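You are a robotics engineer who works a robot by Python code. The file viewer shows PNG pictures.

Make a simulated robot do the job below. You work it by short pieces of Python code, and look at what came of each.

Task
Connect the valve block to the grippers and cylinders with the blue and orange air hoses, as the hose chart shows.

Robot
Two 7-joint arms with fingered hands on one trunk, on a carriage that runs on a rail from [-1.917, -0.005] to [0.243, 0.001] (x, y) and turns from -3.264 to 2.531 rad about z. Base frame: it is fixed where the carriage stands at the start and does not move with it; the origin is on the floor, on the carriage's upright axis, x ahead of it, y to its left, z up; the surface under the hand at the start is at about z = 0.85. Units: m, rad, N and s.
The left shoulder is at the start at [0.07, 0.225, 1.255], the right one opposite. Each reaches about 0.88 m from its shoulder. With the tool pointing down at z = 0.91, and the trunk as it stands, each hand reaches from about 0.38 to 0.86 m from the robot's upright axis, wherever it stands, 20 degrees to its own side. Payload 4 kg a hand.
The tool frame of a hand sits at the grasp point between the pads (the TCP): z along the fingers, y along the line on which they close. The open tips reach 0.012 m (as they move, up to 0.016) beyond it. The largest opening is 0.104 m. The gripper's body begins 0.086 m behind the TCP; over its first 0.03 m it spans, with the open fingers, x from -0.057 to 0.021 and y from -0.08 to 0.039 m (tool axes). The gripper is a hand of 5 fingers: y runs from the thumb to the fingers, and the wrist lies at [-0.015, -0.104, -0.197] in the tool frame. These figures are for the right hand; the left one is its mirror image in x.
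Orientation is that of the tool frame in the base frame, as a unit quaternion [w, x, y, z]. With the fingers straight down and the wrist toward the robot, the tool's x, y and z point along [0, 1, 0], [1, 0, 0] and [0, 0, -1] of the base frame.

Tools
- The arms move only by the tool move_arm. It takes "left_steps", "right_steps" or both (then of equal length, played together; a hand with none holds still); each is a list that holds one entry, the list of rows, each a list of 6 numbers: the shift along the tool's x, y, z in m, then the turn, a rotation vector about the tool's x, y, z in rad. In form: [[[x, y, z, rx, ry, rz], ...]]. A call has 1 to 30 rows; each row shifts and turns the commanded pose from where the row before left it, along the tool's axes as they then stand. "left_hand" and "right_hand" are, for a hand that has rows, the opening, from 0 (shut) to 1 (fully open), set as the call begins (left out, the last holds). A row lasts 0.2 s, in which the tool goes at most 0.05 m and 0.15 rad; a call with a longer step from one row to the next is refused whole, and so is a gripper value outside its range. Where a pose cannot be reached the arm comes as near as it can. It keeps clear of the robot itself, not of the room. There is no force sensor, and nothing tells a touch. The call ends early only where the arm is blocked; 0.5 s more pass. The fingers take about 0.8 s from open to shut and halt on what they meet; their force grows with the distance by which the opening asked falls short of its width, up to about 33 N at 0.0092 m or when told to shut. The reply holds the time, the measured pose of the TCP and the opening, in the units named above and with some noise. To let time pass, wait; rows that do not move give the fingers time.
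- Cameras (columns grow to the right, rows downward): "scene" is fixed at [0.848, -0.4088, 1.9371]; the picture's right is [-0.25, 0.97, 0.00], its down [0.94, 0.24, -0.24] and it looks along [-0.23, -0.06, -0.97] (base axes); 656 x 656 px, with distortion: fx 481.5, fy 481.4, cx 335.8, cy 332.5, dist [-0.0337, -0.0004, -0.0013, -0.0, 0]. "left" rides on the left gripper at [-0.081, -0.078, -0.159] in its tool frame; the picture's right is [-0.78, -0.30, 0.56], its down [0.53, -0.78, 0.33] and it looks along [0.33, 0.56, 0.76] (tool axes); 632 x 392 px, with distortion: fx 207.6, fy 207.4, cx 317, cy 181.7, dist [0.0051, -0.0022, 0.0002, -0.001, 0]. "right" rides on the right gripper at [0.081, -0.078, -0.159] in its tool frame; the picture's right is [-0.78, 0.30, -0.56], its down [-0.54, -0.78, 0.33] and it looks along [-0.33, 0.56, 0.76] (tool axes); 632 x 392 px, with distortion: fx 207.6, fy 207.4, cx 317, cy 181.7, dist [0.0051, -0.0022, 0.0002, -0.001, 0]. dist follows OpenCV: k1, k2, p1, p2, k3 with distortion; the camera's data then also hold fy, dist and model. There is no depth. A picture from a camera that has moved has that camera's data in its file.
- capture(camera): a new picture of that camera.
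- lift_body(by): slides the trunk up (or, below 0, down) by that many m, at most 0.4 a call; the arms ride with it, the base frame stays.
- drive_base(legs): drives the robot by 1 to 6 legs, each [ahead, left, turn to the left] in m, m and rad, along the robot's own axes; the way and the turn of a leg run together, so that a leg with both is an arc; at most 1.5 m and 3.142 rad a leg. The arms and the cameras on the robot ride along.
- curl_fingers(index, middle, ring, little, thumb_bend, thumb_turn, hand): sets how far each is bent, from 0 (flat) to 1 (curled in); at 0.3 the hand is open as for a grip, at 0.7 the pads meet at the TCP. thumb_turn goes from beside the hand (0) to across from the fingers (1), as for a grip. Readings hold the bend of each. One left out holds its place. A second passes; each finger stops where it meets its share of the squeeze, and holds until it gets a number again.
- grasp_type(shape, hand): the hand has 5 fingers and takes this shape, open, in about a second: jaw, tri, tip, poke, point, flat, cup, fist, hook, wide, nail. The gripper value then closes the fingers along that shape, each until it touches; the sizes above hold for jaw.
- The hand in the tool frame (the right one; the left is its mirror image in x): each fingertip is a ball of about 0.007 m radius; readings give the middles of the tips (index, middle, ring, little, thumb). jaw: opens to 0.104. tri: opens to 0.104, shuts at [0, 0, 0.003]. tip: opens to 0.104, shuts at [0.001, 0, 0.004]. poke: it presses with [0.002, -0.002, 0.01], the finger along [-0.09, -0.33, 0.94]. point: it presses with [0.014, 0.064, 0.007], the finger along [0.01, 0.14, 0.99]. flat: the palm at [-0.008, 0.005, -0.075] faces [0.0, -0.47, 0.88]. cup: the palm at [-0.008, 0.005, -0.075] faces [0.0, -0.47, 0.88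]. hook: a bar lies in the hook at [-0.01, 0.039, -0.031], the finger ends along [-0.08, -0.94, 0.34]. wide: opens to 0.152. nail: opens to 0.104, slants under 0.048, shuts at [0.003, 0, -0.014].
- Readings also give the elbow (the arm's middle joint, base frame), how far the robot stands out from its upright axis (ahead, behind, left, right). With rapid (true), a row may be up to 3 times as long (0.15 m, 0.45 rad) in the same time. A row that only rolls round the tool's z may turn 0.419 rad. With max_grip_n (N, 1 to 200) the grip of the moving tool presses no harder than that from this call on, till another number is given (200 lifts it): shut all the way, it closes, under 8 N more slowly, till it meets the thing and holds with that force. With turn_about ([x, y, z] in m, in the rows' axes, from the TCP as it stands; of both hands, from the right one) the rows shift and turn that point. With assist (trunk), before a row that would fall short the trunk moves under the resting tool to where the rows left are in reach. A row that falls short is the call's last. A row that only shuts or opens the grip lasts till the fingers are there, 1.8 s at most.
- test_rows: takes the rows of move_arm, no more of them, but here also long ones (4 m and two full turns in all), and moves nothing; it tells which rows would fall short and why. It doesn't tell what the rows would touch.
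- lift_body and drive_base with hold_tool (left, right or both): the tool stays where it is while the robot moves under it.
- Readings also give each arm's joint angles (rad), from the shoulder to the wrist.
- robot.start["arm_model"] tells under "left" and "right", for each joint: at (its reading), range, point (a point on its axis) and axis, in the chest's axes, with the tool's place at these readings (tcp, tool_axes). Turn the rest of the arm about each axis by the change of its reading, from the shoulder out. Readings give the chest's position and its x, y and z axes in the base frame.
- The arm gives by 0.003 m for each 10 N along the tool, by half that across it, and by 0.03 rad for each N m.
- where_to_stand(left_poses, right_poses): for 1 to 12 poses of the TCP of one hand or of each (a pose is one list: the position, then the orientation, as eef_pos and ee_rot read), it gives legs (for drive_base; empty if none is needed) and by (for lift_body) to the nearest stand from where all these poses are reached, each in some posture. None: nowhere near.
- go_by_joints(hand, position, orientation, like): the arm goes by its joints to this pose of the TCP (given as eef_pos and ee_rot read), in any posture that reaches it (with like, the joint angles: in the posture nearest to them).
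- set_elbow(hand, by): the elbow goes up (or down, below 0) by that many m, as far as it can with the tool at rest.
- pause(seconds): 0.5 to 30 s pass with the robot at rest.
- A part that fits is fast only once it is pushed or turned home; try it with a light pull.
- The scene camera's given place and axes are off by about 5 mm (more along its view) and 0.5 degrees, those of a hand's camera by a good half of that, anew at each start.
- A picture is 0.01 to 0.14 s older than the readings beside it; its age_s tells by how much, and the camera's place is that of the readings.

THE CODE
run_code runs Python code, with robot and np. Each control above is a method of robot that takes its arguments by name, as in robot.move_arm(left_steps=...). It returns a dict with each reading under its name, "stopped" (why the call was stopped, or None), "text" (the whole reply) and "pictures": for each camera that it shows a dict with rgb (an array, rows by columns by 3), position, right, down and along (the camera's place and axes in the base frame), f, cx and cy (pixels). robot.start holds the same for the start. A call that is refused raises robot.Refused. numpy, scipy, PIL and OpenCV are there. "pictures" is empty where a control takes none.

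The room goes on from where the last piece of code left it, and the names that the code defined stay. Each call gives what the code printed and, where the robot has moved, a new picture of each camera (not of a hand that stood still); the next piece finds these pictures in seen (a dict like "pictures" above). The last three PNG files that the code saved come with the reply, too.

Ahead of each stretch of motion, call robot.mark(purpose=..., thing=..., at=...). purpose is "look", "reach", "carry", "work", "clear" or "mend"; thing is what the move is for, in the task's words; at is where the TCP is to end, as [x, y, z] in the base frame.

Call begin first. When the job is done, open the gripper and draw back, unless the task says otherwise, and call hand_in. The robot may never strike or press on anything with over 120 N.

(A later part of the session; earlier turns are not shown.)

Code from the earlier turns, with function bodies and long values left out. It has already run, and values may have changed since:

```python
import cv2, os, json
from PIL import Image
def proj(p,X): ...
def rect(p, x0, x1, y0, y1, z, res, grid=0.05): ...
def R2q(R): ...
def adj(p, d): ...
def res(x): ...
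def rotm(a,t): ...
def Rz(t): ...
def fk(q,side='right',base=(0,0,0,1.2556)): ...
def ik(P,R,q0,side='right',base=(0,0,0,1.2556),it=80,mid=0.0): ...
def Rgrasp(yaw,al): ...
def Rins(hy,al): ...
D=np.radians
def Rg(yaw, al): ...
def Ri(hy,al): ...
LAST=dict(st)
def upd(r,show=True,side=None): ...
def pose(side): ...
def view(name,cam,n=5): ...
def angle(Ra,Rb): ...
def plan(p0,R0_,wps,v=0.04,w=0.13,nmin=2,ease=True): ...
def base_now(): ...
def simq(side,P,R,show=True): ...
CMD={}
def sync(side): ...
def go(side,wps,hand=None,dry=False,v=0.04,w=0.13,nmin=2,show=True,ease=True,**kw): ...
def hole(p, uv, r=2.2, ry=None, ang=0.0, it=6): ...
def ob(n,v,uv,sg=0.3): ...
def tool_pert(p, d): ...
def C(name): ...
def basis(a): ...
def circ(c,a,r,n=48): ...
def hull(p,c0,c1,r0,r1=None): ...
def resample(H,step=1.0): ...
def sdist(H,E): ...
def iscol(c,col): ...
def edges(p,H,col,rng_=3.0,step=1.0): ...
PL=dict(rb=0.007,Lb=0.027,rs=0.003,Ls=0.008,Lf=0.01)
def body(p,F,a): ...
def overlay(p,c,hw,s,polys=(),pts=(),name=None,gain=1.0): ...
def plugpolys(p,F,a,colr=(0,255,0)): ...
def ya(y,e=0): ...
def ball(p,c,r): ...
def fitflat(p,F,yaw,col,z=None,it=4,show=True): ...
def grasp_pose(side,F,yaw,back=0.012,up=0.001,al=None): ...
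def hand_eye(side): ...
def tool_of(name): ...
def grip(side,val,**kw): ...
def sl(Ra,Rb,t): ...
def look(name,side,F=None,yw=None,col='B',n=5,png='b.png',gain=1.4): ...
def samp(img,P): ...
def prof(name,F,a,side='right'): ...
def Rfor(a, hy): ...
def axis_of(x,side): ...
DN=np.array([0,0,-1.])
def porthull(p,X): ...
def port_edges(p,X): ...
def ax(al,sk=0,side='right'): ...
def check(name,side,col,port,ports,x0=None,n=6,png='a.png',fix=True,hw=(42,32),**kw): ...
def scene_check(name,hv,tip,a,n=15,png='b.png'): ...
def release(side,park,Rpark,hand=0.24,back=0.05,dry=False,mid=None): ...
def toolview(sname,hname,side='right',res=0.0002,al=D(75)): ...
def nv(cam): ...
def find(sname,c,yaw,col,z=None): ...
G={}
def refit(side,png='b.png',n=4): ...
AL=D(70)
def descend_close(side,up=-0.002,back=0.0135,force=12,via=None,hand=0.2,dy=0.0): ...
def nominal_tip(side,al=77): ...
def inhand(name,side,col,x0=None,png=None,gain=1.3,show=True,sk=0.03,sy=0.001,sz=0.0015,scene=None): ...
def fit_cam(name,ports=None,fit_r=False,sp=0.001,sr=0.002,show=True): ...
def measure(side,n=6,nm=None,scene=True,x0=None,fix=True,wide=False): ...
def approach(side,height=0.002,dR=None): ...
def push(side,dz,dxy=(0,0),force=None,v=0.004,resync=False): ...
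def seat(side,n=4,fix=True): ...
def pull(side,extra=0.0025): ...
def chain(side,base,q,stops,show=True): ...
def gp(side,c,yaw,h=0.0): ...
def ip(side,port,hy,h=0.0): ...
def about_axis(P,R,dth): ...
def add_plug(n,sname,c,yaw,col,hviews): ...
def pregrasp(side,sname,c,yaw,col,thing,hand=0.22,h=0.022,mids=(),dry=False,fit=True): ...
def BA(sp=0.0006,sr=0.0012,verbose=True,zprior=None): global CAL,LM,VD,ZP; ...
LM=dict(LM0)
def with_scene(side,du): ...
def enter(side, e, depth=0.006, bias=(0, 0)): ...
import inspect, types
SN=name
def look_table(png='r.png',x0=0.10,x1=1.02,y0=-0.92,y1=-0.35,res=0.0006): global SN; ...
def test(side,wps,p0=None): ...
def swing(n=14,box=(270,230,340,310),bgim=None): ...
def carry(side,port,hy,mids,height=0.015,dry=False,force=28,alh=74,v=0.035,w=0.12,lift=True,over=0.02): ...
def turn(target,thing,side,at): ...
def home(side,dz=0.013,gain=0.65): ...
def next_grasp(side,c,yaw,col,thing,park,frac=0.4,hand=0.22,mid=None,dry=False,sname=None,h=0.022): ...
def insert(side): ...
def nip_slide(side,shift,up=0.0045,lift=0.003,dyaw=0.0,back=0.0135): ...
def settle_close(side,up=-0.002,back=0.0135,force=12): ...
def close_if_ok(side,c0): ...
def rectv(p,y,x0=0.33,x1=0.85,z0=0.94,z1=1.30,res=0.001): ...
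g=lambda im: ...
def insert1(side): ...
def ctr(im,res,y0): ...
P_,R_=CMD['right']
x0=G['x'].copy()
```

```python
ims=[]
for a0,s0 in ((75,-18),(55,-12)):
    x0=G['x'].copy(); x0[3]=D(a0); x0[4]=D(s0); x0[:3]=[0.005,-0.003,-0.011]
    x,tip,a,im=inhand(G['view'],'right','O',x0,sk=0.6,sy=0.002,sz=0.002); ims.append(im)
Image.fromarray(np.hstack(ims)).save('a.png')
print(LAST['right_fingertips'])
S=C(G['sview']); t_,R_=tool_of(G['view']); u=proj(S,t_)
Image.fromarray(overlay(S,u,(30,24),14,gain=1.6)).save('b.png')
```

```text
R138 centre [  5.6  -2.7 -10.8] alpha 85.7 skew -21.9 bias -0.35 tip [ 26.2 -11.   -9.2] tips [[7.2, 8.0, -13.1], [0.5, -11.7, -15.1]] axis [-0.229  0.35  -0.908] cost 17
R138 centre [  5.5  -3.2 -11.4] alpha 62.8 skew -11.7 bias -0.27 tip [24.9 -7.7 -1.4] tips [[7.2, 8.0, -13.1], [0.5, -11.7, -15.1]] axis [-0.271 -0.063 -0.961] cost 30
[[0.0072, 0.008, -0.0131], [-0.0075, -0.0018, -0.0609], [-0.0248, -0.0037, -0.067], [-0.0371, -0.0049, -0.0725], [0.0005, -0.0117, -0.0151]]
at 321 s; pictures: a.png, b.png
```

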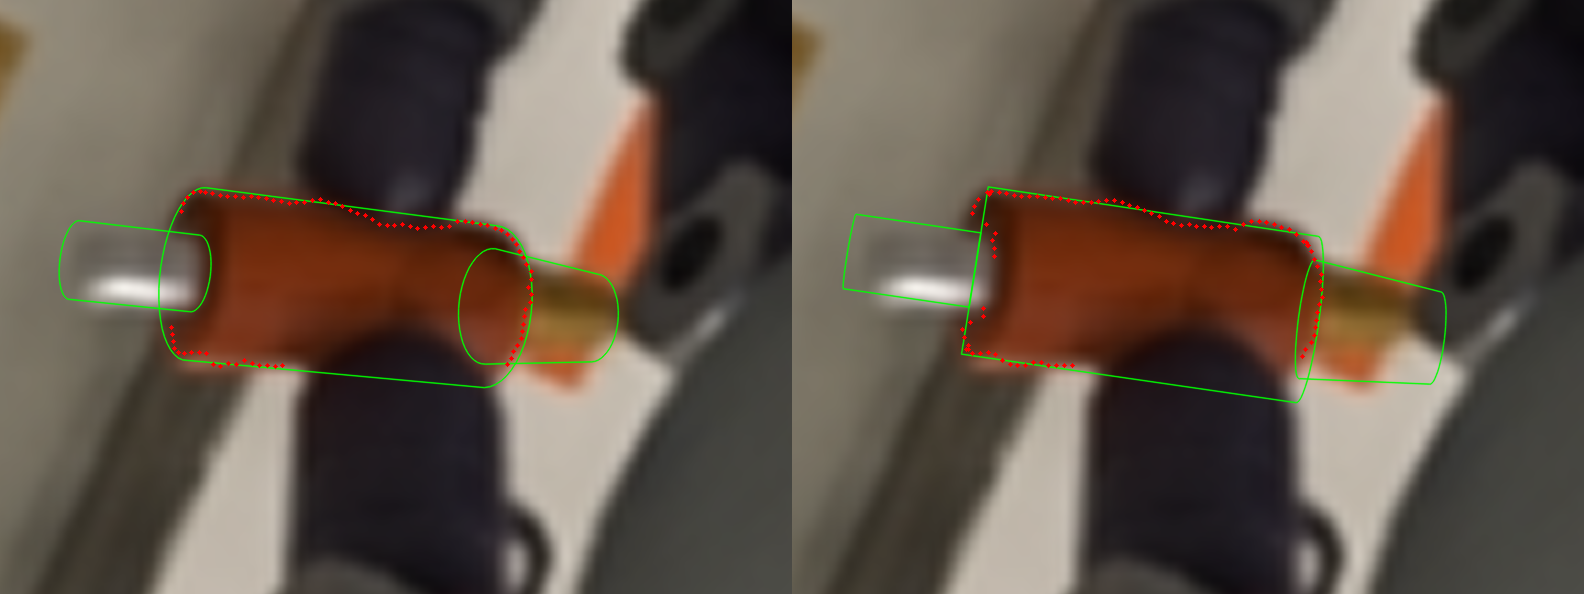

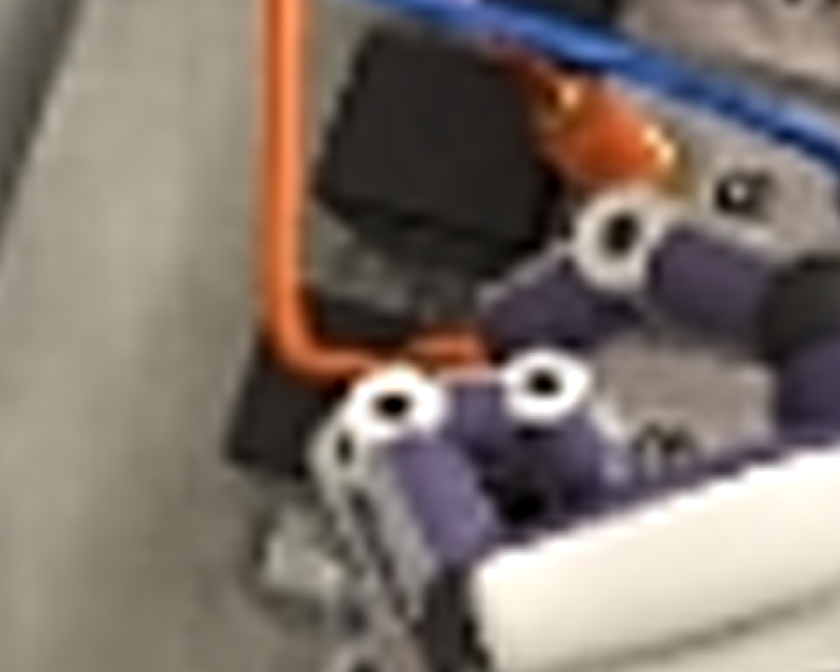

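```python
grip('right',0.0,max_grip_n=12)
nm=nv('right'); view(nm,'right',6); G['view']=nm
x0=G['x'].copy(); x0[3]=D(78); x0[4]=D(-10); x0[:3]=[0.005,-0.003,-0.011]
x,tip,a,im=inhand(nm,'right','O',x0,sk=0.6,sy=0.002,sz=0.002,png='a.png')
```

```text
t 321.2 gap 0.0041 tips [[0.0046, 0.009, -0.0127], [0.0026, -0.0135, -0.015]] pos [0.6696, -0.7738, 0.9547]
R139 centre [ 4.3 -2.3 -9.7] alpha 90.8 skew -12.7 bias -0.40 tip [ 26.   -7.2 -10. ] tips [[4.6, 9.0, -12.7], [2.6, -13.5, -15.0]] axis [-0.049  0.353 -0.934] cost 10
at 322 s; pictures: scene, a.png
```

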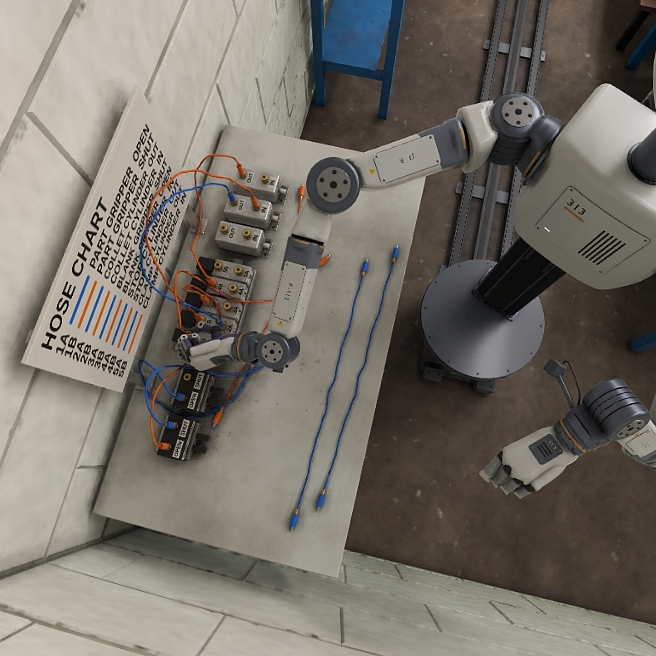

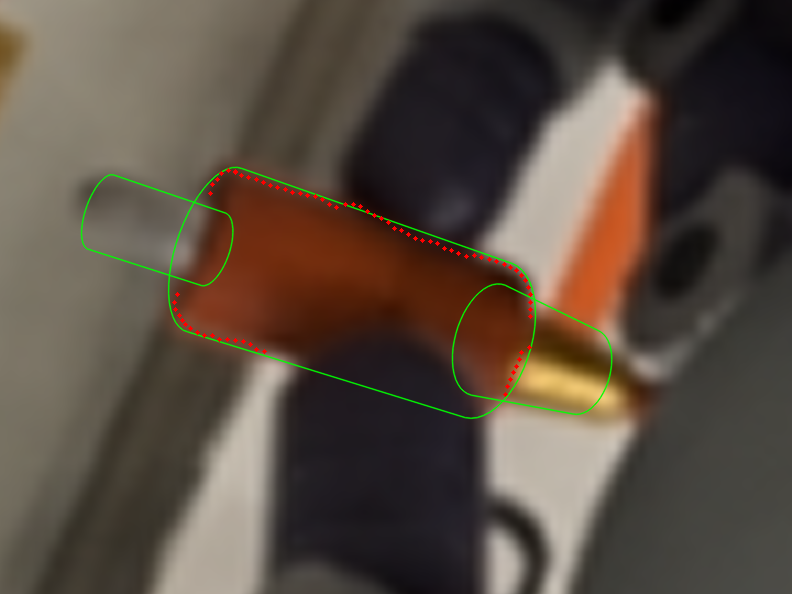

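```python
ims=[]
for k in ['R111','R118','R126','R135','R136','R139']:
    im=overlay(C(k),(318,218),(30,27),8,gain=1.8).copy()
    for gx in range(0,480,60): cv2.line(im,(gx,0),(gx,im.shape[0]),(0,255,0),1) if gx in (120,240,360) else None
    for gy in (108,216,324): cv2.line(im,(0,gy),(im.shape[1],gy),(0,255,0),1)
    cv2.putText(im,k,(4,16),0,0.6,(255,255,0),2); ims.append(im)
Image.fromarray(np.vstack([np.hstack(ims[:3]),np.hstack(ims[3:])])).save('a.png')
for sk,s0 in ((0.03,0),(0.06,0)):
    x0=G['x'].copy(); x0[3]=D(75); x0[4]=D(-4); x0[:3]=[0.0045,-0.0025,-0.011]
    inhand('R139','right','O',x0,sk=sk)
```

```text
R139 centre [  4.8  -3.  -10.8] alpha 67.4 skew -1.5 bias -0.32 tip [25.4 -3.6 -2.2] tips [[4.6, 9.0, -12.7], [2.6, -13.5, -15.0]] axis [-0.081 -0.087 -0.993] cost 14
R139 centre [  4.9  -2.9 -10.6] alpha 69.4 skew -2.5 bias -0.35 tip [25.7 -3.9 -2.8] tips [[4.6, 9.0, -12.7], [2.6, -13.5, -15.0]] axis [-0.077 -0.048 -0.996] cost 13
at 322 s; pictures: a.png
```

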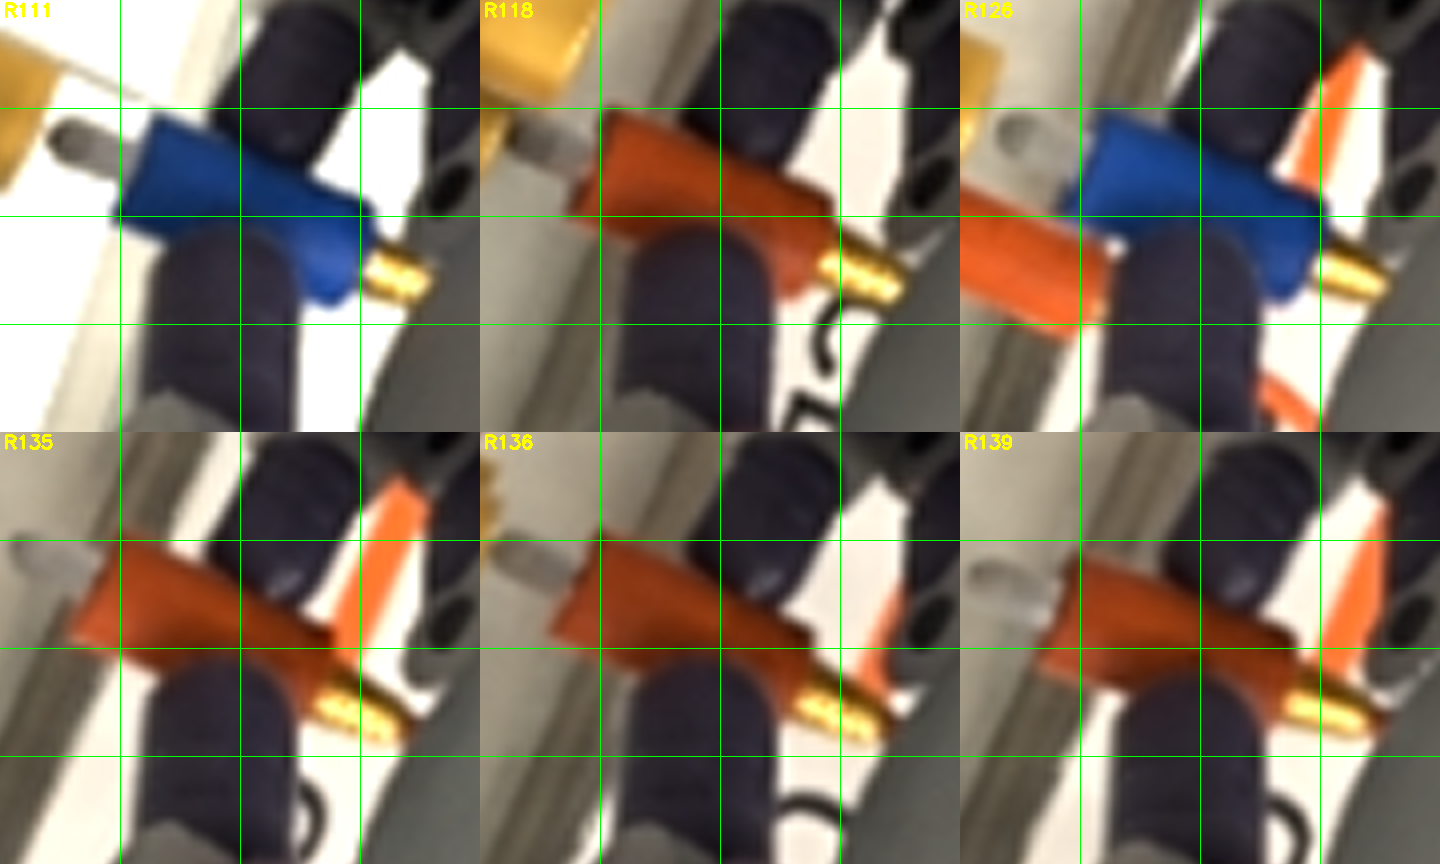

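```python
SK0=[D(-4)]
src=inspect.getsource(inhand).replace('x[4]/sk','(x[4]-SK0[0])/sk'); exec(src)
x0=G['x'].copy(); x0[3]=D(72); x0[4]=D(-4); x0[:3]=[0.0048,-0.0028,-0.0106]
e=measure('right',nm='R139',x0=x0,scene=False)
robot.mark(purpose='work',thing='push the orange plug into 1B',at=(CMD['right'][0]-[0,0,0.02]).round(3).tolist())
approach('right',0.002); e=measure('right',x0=G['x'],scene=False,n=8)
```

```text
R139 cam fix [0.6 1.  0.5 0.1 1.5 0.5] bias 0.16 {'3B': (11, 0.27), '3A': (26, 0.46), '2B': (24, 0.11), '2A': (20, 0.23), '1B': (9, 0.06), '1A': (26, 0.3), 'PS': (44, 0.17), 'PO': (25, 0.11)}
R139 centre [  4.7  -2.7 -10.3] alpha 71.0 skew -3.7 bias -0.37 tip [25.7 -4.2 -3. ] tips [[4.6, 9.0, -12.7], [2.6, -13.5, -15.0]] axis [-0.083 -0.013 -0.996] cost 15
tool vs cmd [-0.1  0.  -1.5] | tip - port [-2.4  1.6  8.6] lateral -2.5 depth -1.4 gap 0.0041
right t 322.5 pos [ 0.6714 -0.7763  0.9445] err mm [ 1.  -1.9 -2. ] rot err [ 0.0006 -0.0009 -0.0001] gap 0.0043 elbow [0.3833, -0.5203, 1.1475] q [1.46, 0.62, -1.96, 1.01, 0.29, -1.28, 0.56]
R140 cam fix [-0.2  2.2 -0.5 -0.6  0.1 -1.1] bias 0.09 {'3B': (12, 0.14), '3A': (61, 0.27), '2B': (24, 0.23), '2A': (22, 0.2), '1B': (11, 0.16), '1A': (43, 0.15), 'PS': (45, 0.18), 'PO': (24, 0.1)}
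R140 centre [  4.9  -2.8 -10.6] alpha 80.1 skew -5.0 bias -0.39 tip [26.7 -4.8 -6.7] tips [[2.7, 9.0, -13.3], [2.3, -13.7, -14.2]] axis [-0.024  0.134 -0.991] cost 10
tool vs cmd [-0.3 -1.1 -1.1] | tip - port [1.1 2.5 0.8] lateral 0.8 depth -2.6 gap 0.0043
at 323 s; pictures: scene, right, a.png
```

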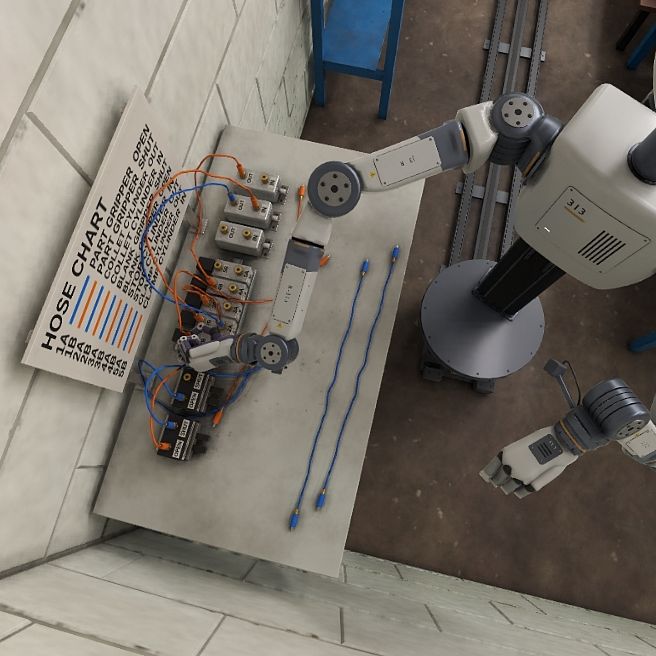

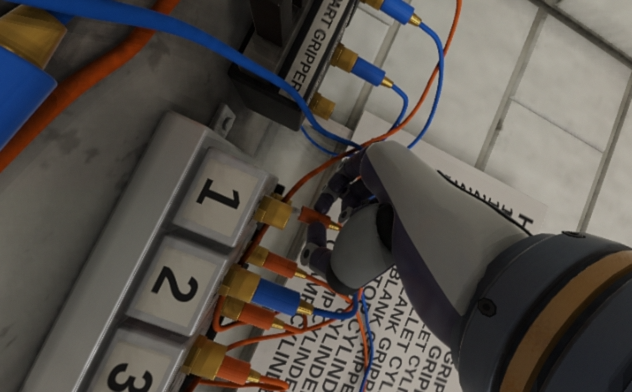

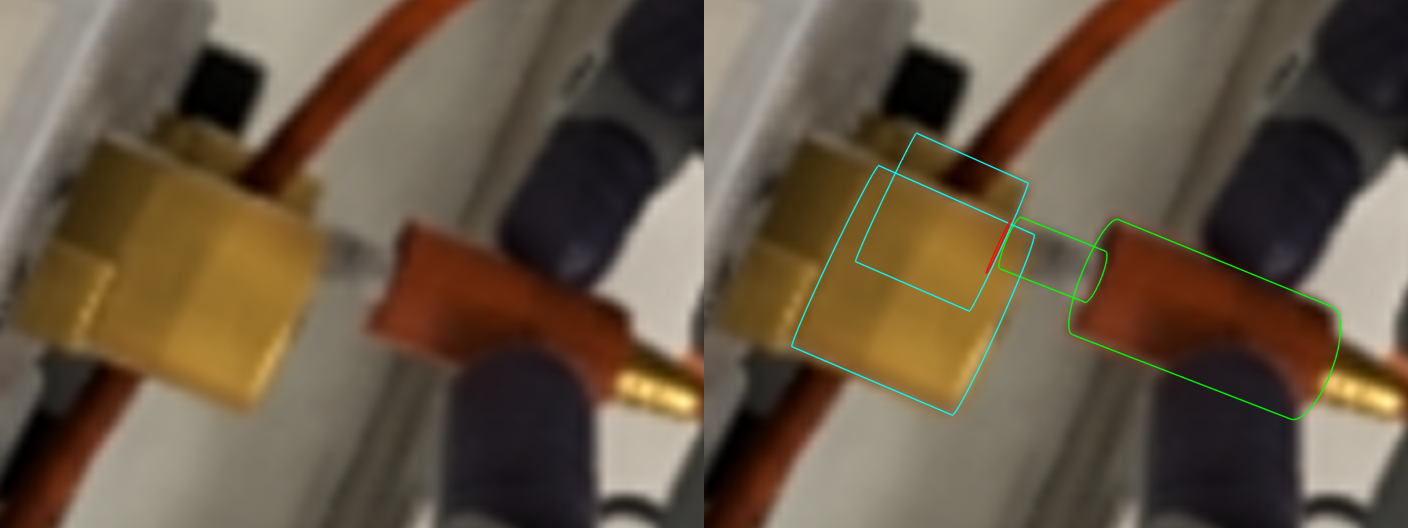

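```python
SK0[0]=D(-1.5)
x0=G['x'].copy(); x0[3]=D(73); x0[4]=D(-1.5)
e=measure('right',nm='R140',x0=x0,scene=False)
def probe(side,e,depth=0.002,dd=0.0):
    t_,R_=tool_of(G['view']); p=C(G['view']); los=LM[G['port']]-p['position']; los[2]=0; los/=np.linalg.norm(los); lat=np.cross([0,0,1],los)
    d=-(e@lat)*lat+dd*los; CMD[side]=(t_,R_)
    wp=[t_+d+[0,0,-max(e[2],0)*0.3],t_+d+[0,0,-e[2]-depth]]
    rows=[]; pp=t_
    for w in wp: rows.append([float(v) for v in R_.T@(w-pp)]+[0.,0.,0.]); pp=w
    upd(robot.move_arm(**{side+'_steps':[rows]}),show=False); CMD[side]=(pp,R_)
    return measure(side,scene=False,x0=G['x'],n=6)
e=probe('right',e,0.0024)
```

```text
R140 cam fix [-0.2  2.2 -0.5 -0.6  0.1 -1.1] bias 0.09 {'3B': (12, 0.14), '3A': (61, 0.27), '2B': (24, 0.23), '2A': (22, 0.2), '1B': (11, 0.16), '1A': (43, 0.15), 'PS': (45, 0.18), 'PO': (24, 0.1)}
R140 centre [  5.   -3.  -10.7] alpha 76.4 skew -3.2 bias -0.37 tip [26.6 -4.2 -5.5] tips [[2.7, 9.0, -13.3], [2.3, -13.7, -14.2]] axis [-0.028  0.063 -0.998] cost 12
tool vs cmd [-0.3 -1.1 -1.1] | tip - port [1.  1.2 0.7] lateral 0.8 depth -1.3 gap 0.0043
R141 cam fix [-0.1  1.6 -1.  -0.9  1.6  0.3] bias 0.07 {'3B': (13, 0.2), '3A': (68, 0.25), '2B': (24, 0.24), '2A': (21, 0.16), '1B': (10, 0.47), '1A': (45, 0.19), 'PS': (44, 0.14), 'PO': (25, 0.09)}
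R141 centre [  4.6  -2.6 -10.6] alpha 76.4 skew -2.5 bias -0.39 tip [26.2 -3.6 -5.4] tips [[2.7, 9.0, -13.3], [2.3, -13.7, -14.2]] axis [-0.016  0.057 -0.998] cost 11
tool vs cmd [-0.3  0.8  0.7] | tip - port [ 0.2  1.5 -1.4] lateral 0.1 depth -1.5 gap 0.0044
at 323 s; pictures: scene, a.png
```

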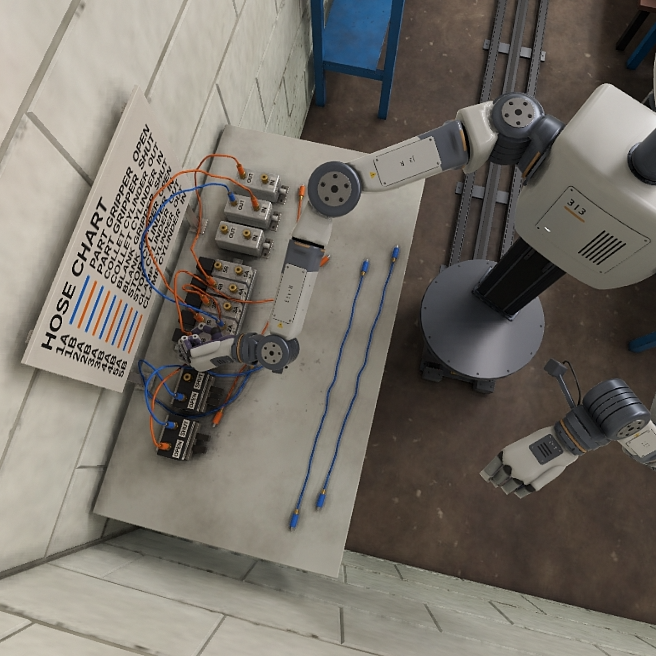

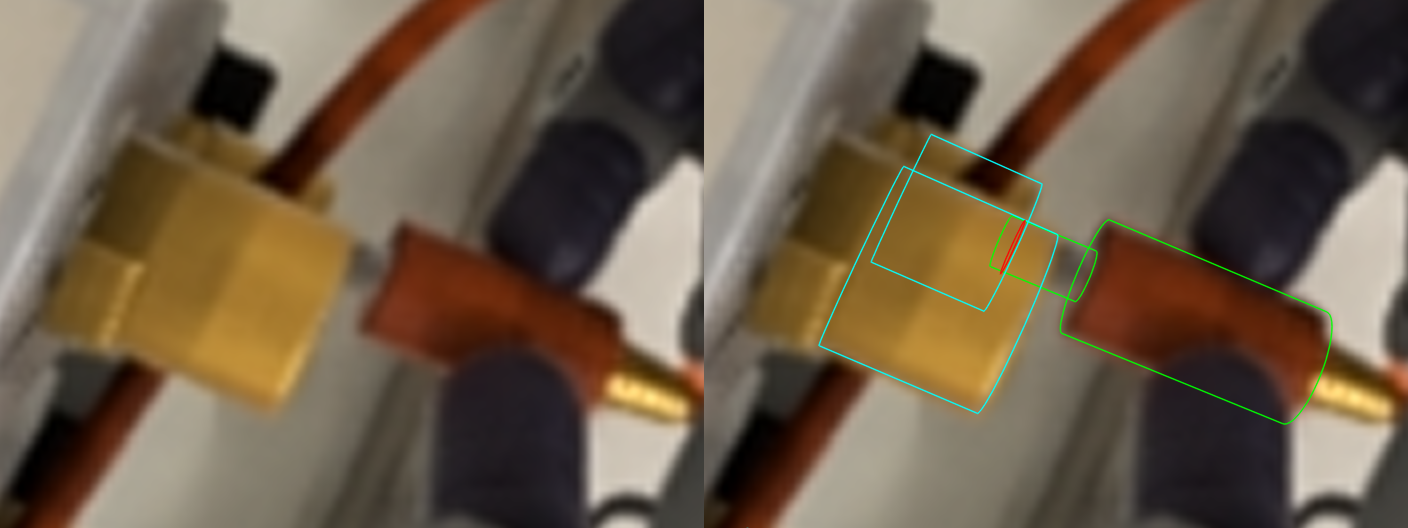

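```python
push('right',0.004,force=28,v=0.002)
e=measure('right',scene=False,x0=G['x'],n=6)
```

```text
right t 324.4 pos [ 0.6712 -0.7774  0.9404] err mm [ 1.9 -1.9  2.1] rot err [ 0.0022 -0.003  -0.0012] gap 0.0034 elbow [0.3827, -0.5193, 1.142] q [1.45, 0.62, -1.96, 1.0, 0.28, -1.28, 0.57]
R142 cam fix [ 0.1  1.2  0.  -0.5  1.9  0.8] bias 0.04 {'3B': (13, 0.22), '3A': (64, 0.17), '2B': (26, 0.32), '2A': (21, 0.16), '1B': (11, 0.36), '1A': (44, 0.12), 'PS': (45, 0.1), 'PO': (24, 0.08)}
R142 centre [  3.9  -2.  -11.3] alpha 71.5 skew -3.0 bias -0.36 tip [25.  -3.2 -4.2] tips [[2.7, 9.0, -13.3], [-0.2, -11.8, -15.2]] axis [-0.066 -0.012 -0.998] cost 16
tool vs cmd [-0.   0.8  2.3] | tip - port [ 0.2  0.1 -2.9] lateral 0.2 depth -0.1 gap 0.0034
at 324 s; pictures: scene, a.png
```

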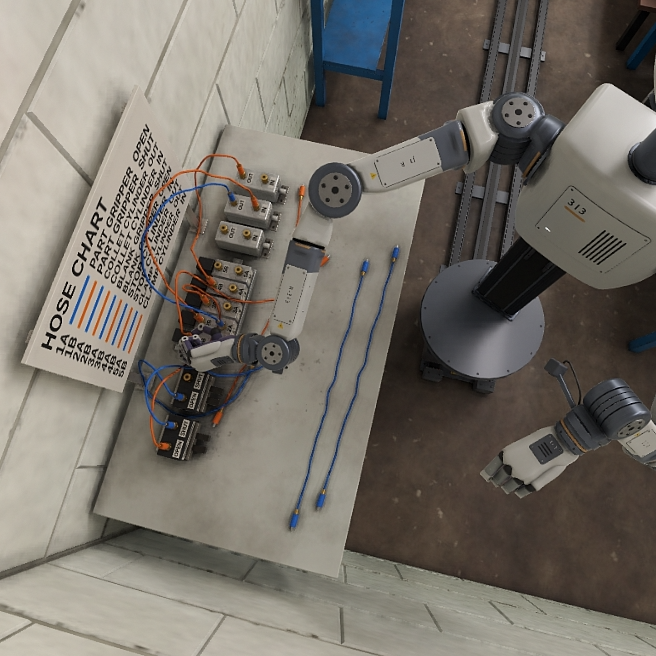

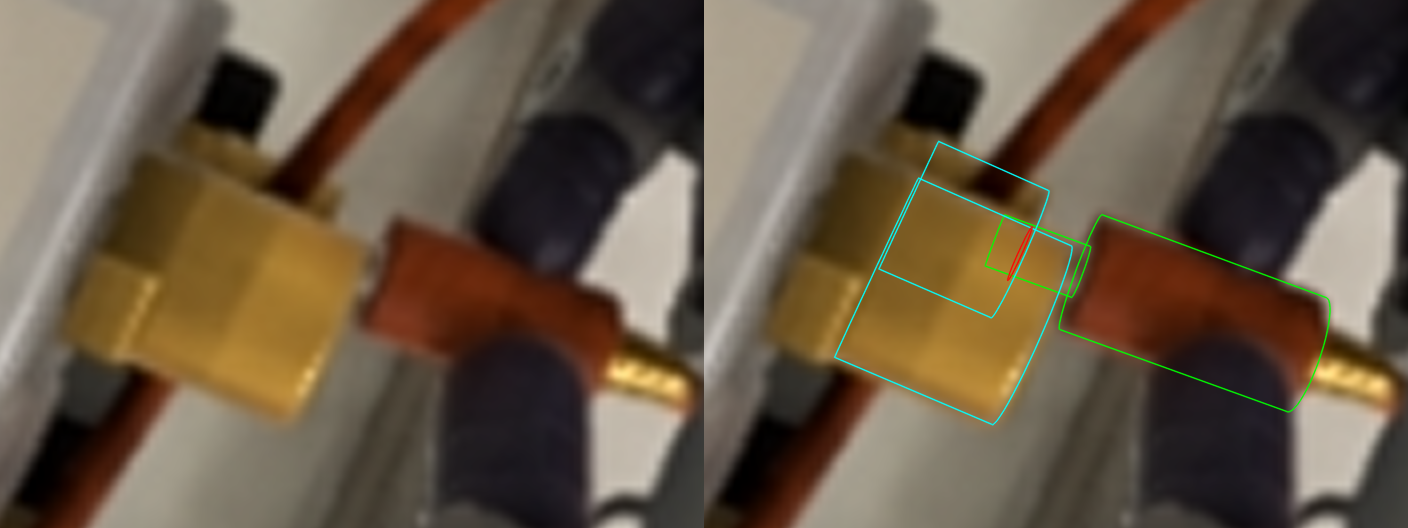

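```python
ok=home('right',gain=1.0); SK0[0]=0.0
```

```text
R143 gap at port mm 0.7, side -0.1, lean 6.3 deg tool vs cmd [1.1 1.1 7. ] gap 0.0034
R144 gap at port mm 0.6, side -0.7, lean 4.2 deg tool vs cmd [ 0.6  0.5 -1.1] gap 0.0034
holds
at 326 s; pictures: scene, right, a.png
```

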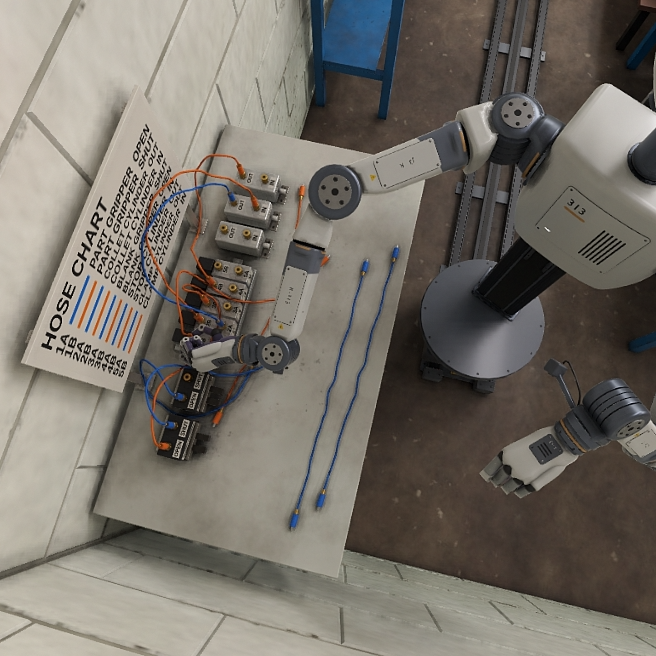

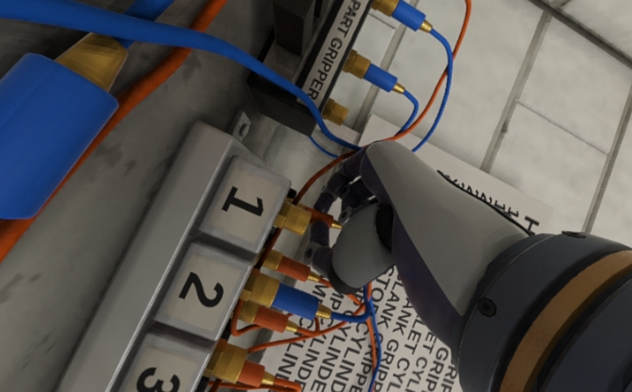

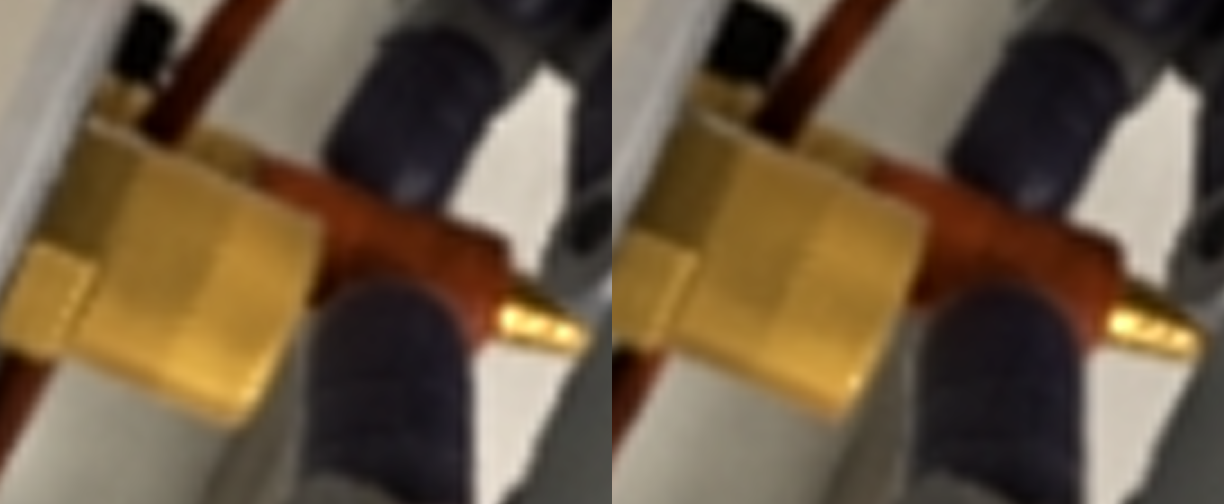

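```python
ql=np.array(LAST['left_joint angles'])
def job(side,c,yaw,port,hy,hi=0.1):
    g=gp(side,c,yaw,0.0); i=ip(side,port,hy,-0.015)
    return [(str(c),[(g[0]+[0,0,0.08],g[1]),g]),(port,[(g[0]+[0,0,0.12],sl(g[1],i[1],0.2)),(i[0]+[0,0.02,hi],sl(g[1],i[1],0.9)),i])],(i[0]+[0,0.07,0.06],i[1])
jobs=[((0.405,-0.541),145,'PS',-78),((0.52,-0.573),180,'3A',-75),((0.675,-0.633),168,'1A',-103),((0.235,-0.64),187,'5B',-72),((0.395,-0.44),180,'c1o',-88),((0.344,-0.376),180,'c3i',-88)]
for hd in (-1.25,-1.5):
    print(hd); q=ql; b=(0.2413,0,hd,1.185); last=None
    for j in jobs:
        st,nxt=job('left',*j)
        if last: st[0]=(st[0][0],[last]+st[0][1])
        q=chain('left',b,q,st); last=nxt
```

```text
-1.25
  (0.405, -0.541) [ 0.8  0.3 -0.9  1.4  1.2 -1.2 -0.1] margin 0.36 err 0.000 elbow [ 0.64 -0.21  0.97] min z 0.97 10
  PS     [ 1.1  0.2 -0.3  0.3  1.8 -0.9 -2.9] margin 0.12 err 0.052 elbow [ 0.65 -0.26  1.06] min z 0.98 21
  (0.52, -0.573) [ 0.7  0.4 -0.6  1.5  0.8 -1.1  0.3] margin 0.29 err 0.000 elbow [ 0.66 -0.16  0.95] min z 0.95 19
  3A     [ 1.   0.4 -1.   1.1  1.8 -0.3 -2.2] margin 0.76 err 0.000 elbow [ 0.68 -0.2   1.01] min z 0.96 17
  (0.675, -0.633) [ 1.1  0.4 -0.8  0.5  1.5 -1.1 -0.6] margin 0.49 err 0.000 elbow [ 0.67 -0.25  1.06] min z 1.03 23
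  1A     [ 1.1  0.2 -0.4  0.3  1.8 -1.3 -2.9] margin 0.06 err 0.059 elbow [ 0.65 -0.26  1.06] min z 1.05 18
  (0.235, -0.64) [ 0.9 -0.2 -1.   1.1  0.4 -1.1  1. ] margin 0.19 err 0.000 elbow [ 0.49 -0.27  0.99] min z 0.95 21
  5B     [ 1.2  0.3 -1.5  0.9  0.2 -0.  -0.3] margin 0.26 err 0.000 elbow [ 0.64 -0.27  1.07] min z 1.00 17
  (0.395, -0.44) [ 0.7  0.6 -1.1  2.1  0.6 -1.1  1. ] margin 0.32 err 0.000 elbow [ 0.7  -0.12  0.96] min z 0.96 22
  c1o    [ 1.4  0.  -2.1  0.7  0.9  0.4 -0.5] margin 0.25 err 0.000 elbow [ 0.57 -0.32  1.12] min z 0.97 17
  (0.344, -0.376) [ 0.4  0.4 -0.9  2.2  0.3 -1.4  0.9] margin 0.14 err 0.000 elbow [ 0.64 -0.07  0.9 ] min z 0.90 23
  c3i    [ 1.2 -0.  -1.5  1.   0.2 -0.1 -0.3] margin 0.07 err 0.000 elbow [ 0.55 -0.3   1.05] min z 0.90 17
-1.5
  (0.405, -0.541) [ 0.6  0.6 -0.6  1.6  1.2 -1.2 -0. ] margin 0.34 err 0.000 elbow [ 0.67 -0.22  0.96] min z 0.96 9
  PS     [ 0.9  0.6 -0.2  0.5  1.8 -0.9 -2.9] margin 0.13 err 0.000 elbow [ 0.67 -0.28  1.03] min z 0.97 21
  (0.52, -0.573) [ 0.4  0.7 -0.4  1.7  0.9 -1.1  0.4] margin 0.28 err 0.000 elbow [ 0.68 -0.17  0.95] min z 0.95 23
  3A     [ 1.   0.9 -1.3  1.4  1.4  0.  -1.5] margin 0.54 err 0.000 elbow [ 0.74 -0.23  1.08] min z 0.95 17
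  (0.675, -0.633) [ 0.8  0.8 -0.5  1.   1.4 -1.1 -0.4] margin 0.72 err 0.000 elbow [ 0.71 -0.23  1.02] min z 1.02 23
  1A     [ 0.9  0.5 -0.2  0.6  1.8 -1.3 -3. ] margin 0.04 err 0.000 elbow [ 0.66 -0.29  1.03] min z 1.02 18
  (0.235, -0.64) [ 0.7  0.  -0.7  1.4  0.2 -1.2  0.9] margin 0.16 err 0.000 elbow [ 0.49 -0.29  0.94] min z 0.92 27
  5B     [ 1.   0.7 -1.2  1.3  0.2 -0.2 -0.4] margin 0.47 err 0.000 elbow [ 0.68 -0.28  1.04] min z 0.95 17
  (0.395, -0.44) [ 0.4  0.9 -0.8  2.2  0.5 -1.1  1.1] margin 0.13 err 0.000 elbow [ 0.73 -0.14  0.98] min z 0.98 22
  c1o    [ 1.3  0.5 -1.7  1.1  0.8  0.1 -0.8] margin 0.05 err 0.000 elbow [ 0.64 -0.33  1.1 ] min z 0.99 17
  (0.344, -0.376) [ 0.1  0.6 -0.7  2.4  0.3 -1.4  1. ] margin 0.01 err 0.025 elbow [ 0.65 -0.09  0.9 ] min z 0.90 23
  c3i    [ 1.   0.3 -1.3  1.3  0.1 -0.3 -0.3] margin 0.01 err 0.057 elbow [ 0.59 -0.33  1.03] min z 0.90 17
at 326 s; pictures: none, as the robot has not moved
```

```python
P_,R_=CMD['right']; Rgr=Rg(D(10),AL)
parkR=np.array([0.66,-0.49,1.08]); RpR=sl(R_,Rgr,0.85)
mid=[(np.array([0.69,-0.66,1.04]),sl(R_,Rgr,0.25))]
release('right',parkR,RpR,hand=0.2,mid=mid,dry=True,back=0.04)
robot.mark(purpose='clear',thing='plug in 1B',at=parkR.round(3).tolist())
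release('right',parkR,RpR,hand=0.2,mid=mid,back=0.04)
look_table()
nm=nv('right'); view(nm,'right',5); p=C(nm)
Image.fromarray(overlay(p,proj(p,LM['1B']),(60,40),8,[(body(p,LM[k],DN),(0,255,0)) for k in ('1B','2B','2A')],gain=1.5)).save('a.png')
```

```text
15 rows
sim q [ 1.78  0.83 -1.6   1.88  1.   -1.76  1.82] margin 0.16 err 0.0000 min elbow z 1.132
every row is in reach
right fingertips at the last pose, as now bent (base frame): [[0.666, -0.497, 1.094], [0.645, -0.488, 1.136], [0.627, -0.49, 1.141], [0.615, -0.492, 1.144], [0.656, -0.478, 1.094]]
right t 330.9 [0.6614, -0.4906, 1.0801] elbow [0.3311, -0.5486, 1.181] q [ 1.54  0.81 -1.29  1.89  0.85 -1.9   1.72]
at 331 s; pictures: scene, right, r.png, a.png
```

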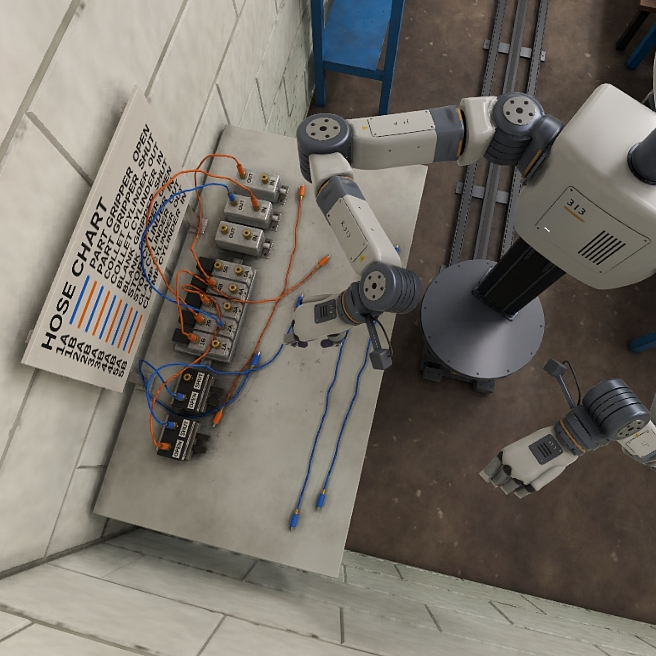

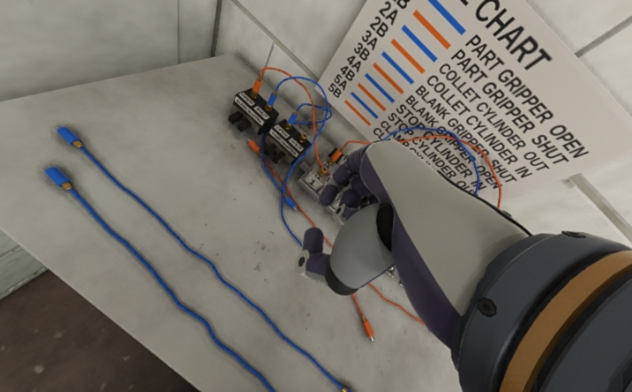

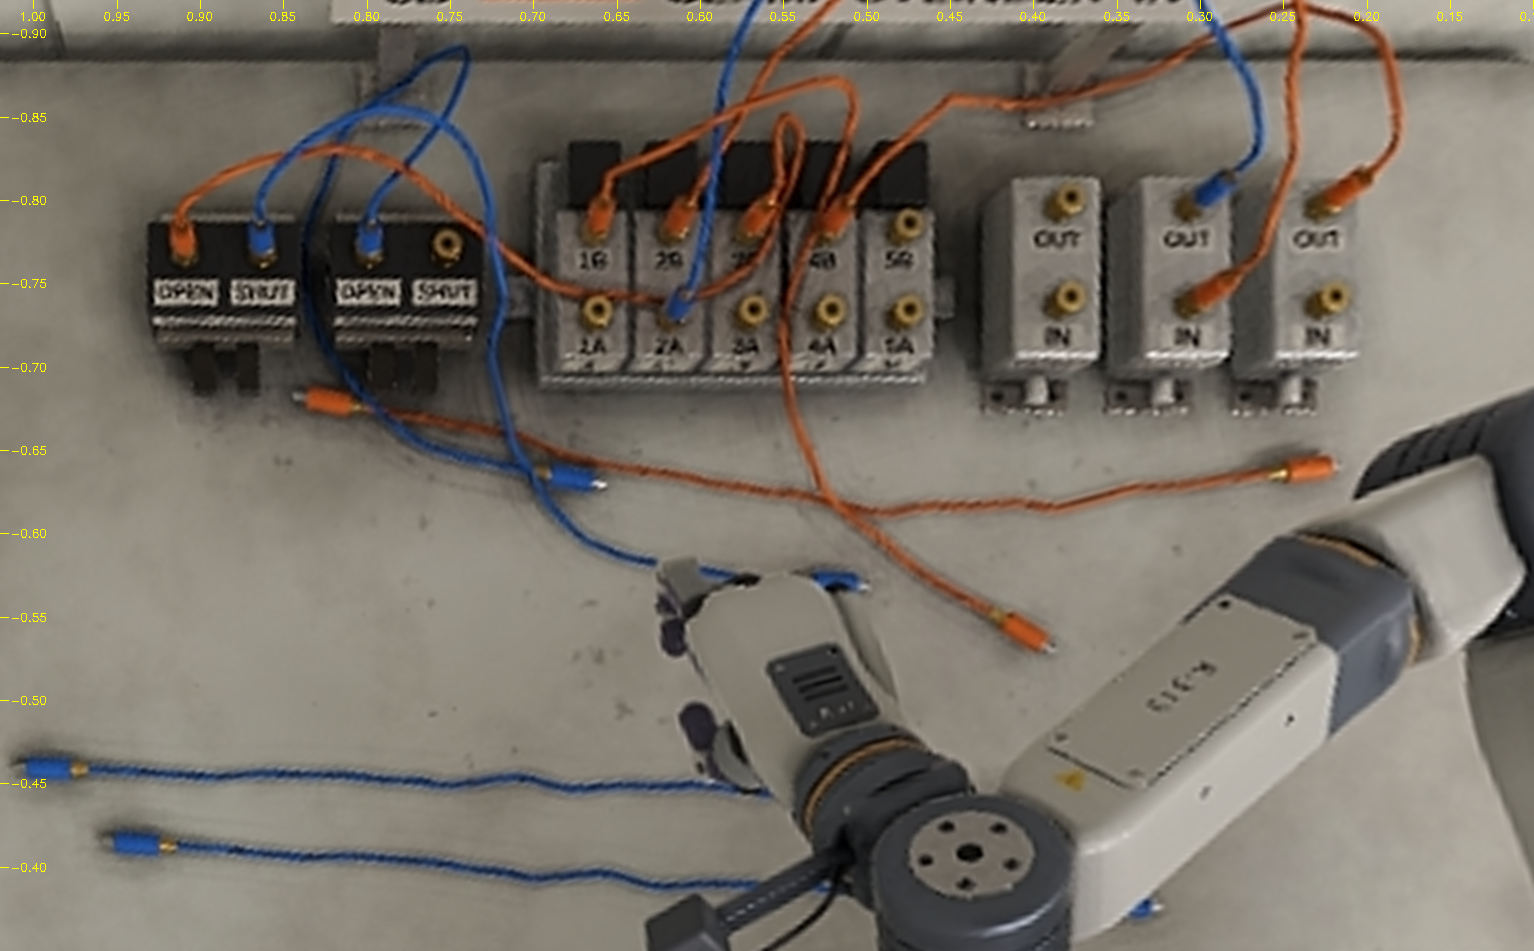

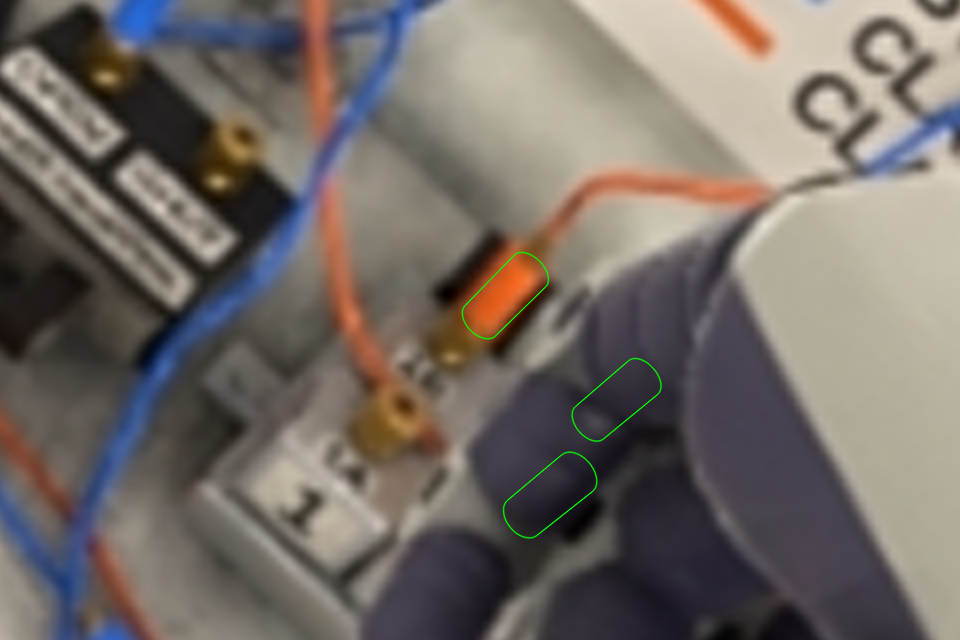

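```python
a=rect(C(SN),0.47,0.70,-0.93,-0.70,0.856,0.0003,0.05)
p=C('R144'); b=overlay(p,(340,305),(60,60),6,gain=1.6); b=cv2.resize(b,(a.shape[0],a.shape[0]))
Image.fromarray(np.hstack([a,b])).save('a.png')
```

```text
at 331 s; pictures: a.png
```

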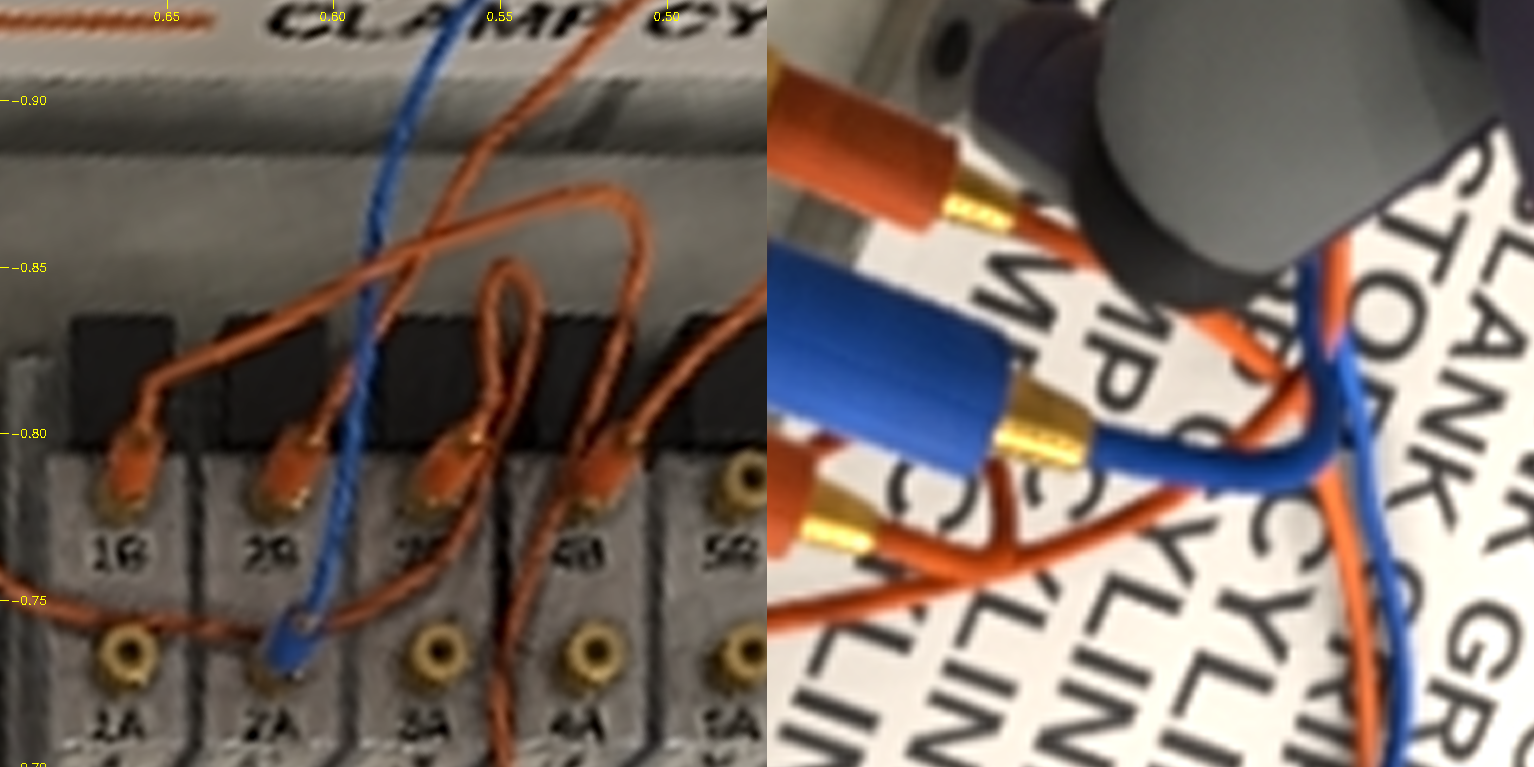

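```python
th='other end of the orange hose in 1B'
F,yw=find(SN,(0.405,-0.541),D(145),'O'); Pg,Rgp=grasp_pose('left',F,yw,back=0.0135); c0=(F-PL['Lb']/2*ya(yw))[:2]
turn(-1.60,th,'left',Pg)
pregrasp('left',SN,c0,np.degrees(yw),'O',th,dry=True,fit=False)
pregrasp('left',SN,c0,np.degrees(yw),'O',th,fit=False)
close_if_ok('left',c0)
```

```text
scene: centre [ 0.4076 -0.5416  0.8582] yaw 146.0 32
base [ 0.239  0.    -1.63   1.184] t 334.4 left [0.3387, -0.5684, 1.07]
8 rows
sim q [ 0.5   0.8  -0.5   1.79  1.26 -1.16  0.08] margin 0.32 err 0.0000 min elbow z 0.980
every row is in reach
left fingertips at the last pose, as now bent (base frame): [[0.398, -0.558, 0.881], [0.428, -0.552, 0.91], [0.445, -0.56, 0.911], [0.456, -0.566, 0.913], [0.418, -0.528, 0.883]]
left t 336.4 pos [ 0.4054 -0.5412  0.8658] err mm [-0.3  0.3 -1.3] rot err [-0.0011 -0.0016 -0.0057] gap 0.0222 elbow [0.6366, -0.2213, 0.9311] q [0.4, 0.59, -0.24, 1.78, 1.1, -1.39, -0.02]
tool [ 0.4059 -0.5403  0.8653] vs cmd mm [ 0.2  1.1 -1.9] rot [ 0.0013 -0.0033 -0.0032] tips [[0.3976, -0.5576, 0.8792], [0.4181, -0.5255, 0.8803]]
F [ 0.3967 -0.5331  0.8582] yaw 148.9 centre in tool [ 3.5 -1.5  6.3]
left t 337.4 pos [ 0.4057 -0.5415  0.8434] err mm [ 0.  -1.8  1.3] rot err [ 0.0005 -0.0029  0.0023] gap 0.0213 elbow [0.6371, -0.2084, 0.92] q [0.35, 0.58, -0.24, 1.78, 1.05, -1.33, 0.0]
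t 339.0 gap 0.0069 tips [[-0.0047, 0.0091, -0.0134], [-0.003, -0.0127, -0.0162]] pos [0.4057, -0.5415, 0.8434]
tool [ 0.4039 -0.5404  0.8431] vs cmd mm [-1.8 -0.7  0.9] rot [-0.0003 -0.0001  0.0021] tips [[0.3994, -0.5483, 0.8573], [0.4128, -0.5309, 0.8593]]
F [ 0.3959 -0.5315  0.8582] yaw 144.4 centre in tool [ -4.   -2.5 -14.6]
at 339 s; pictures: scene, right, left, c.png, b.png
```

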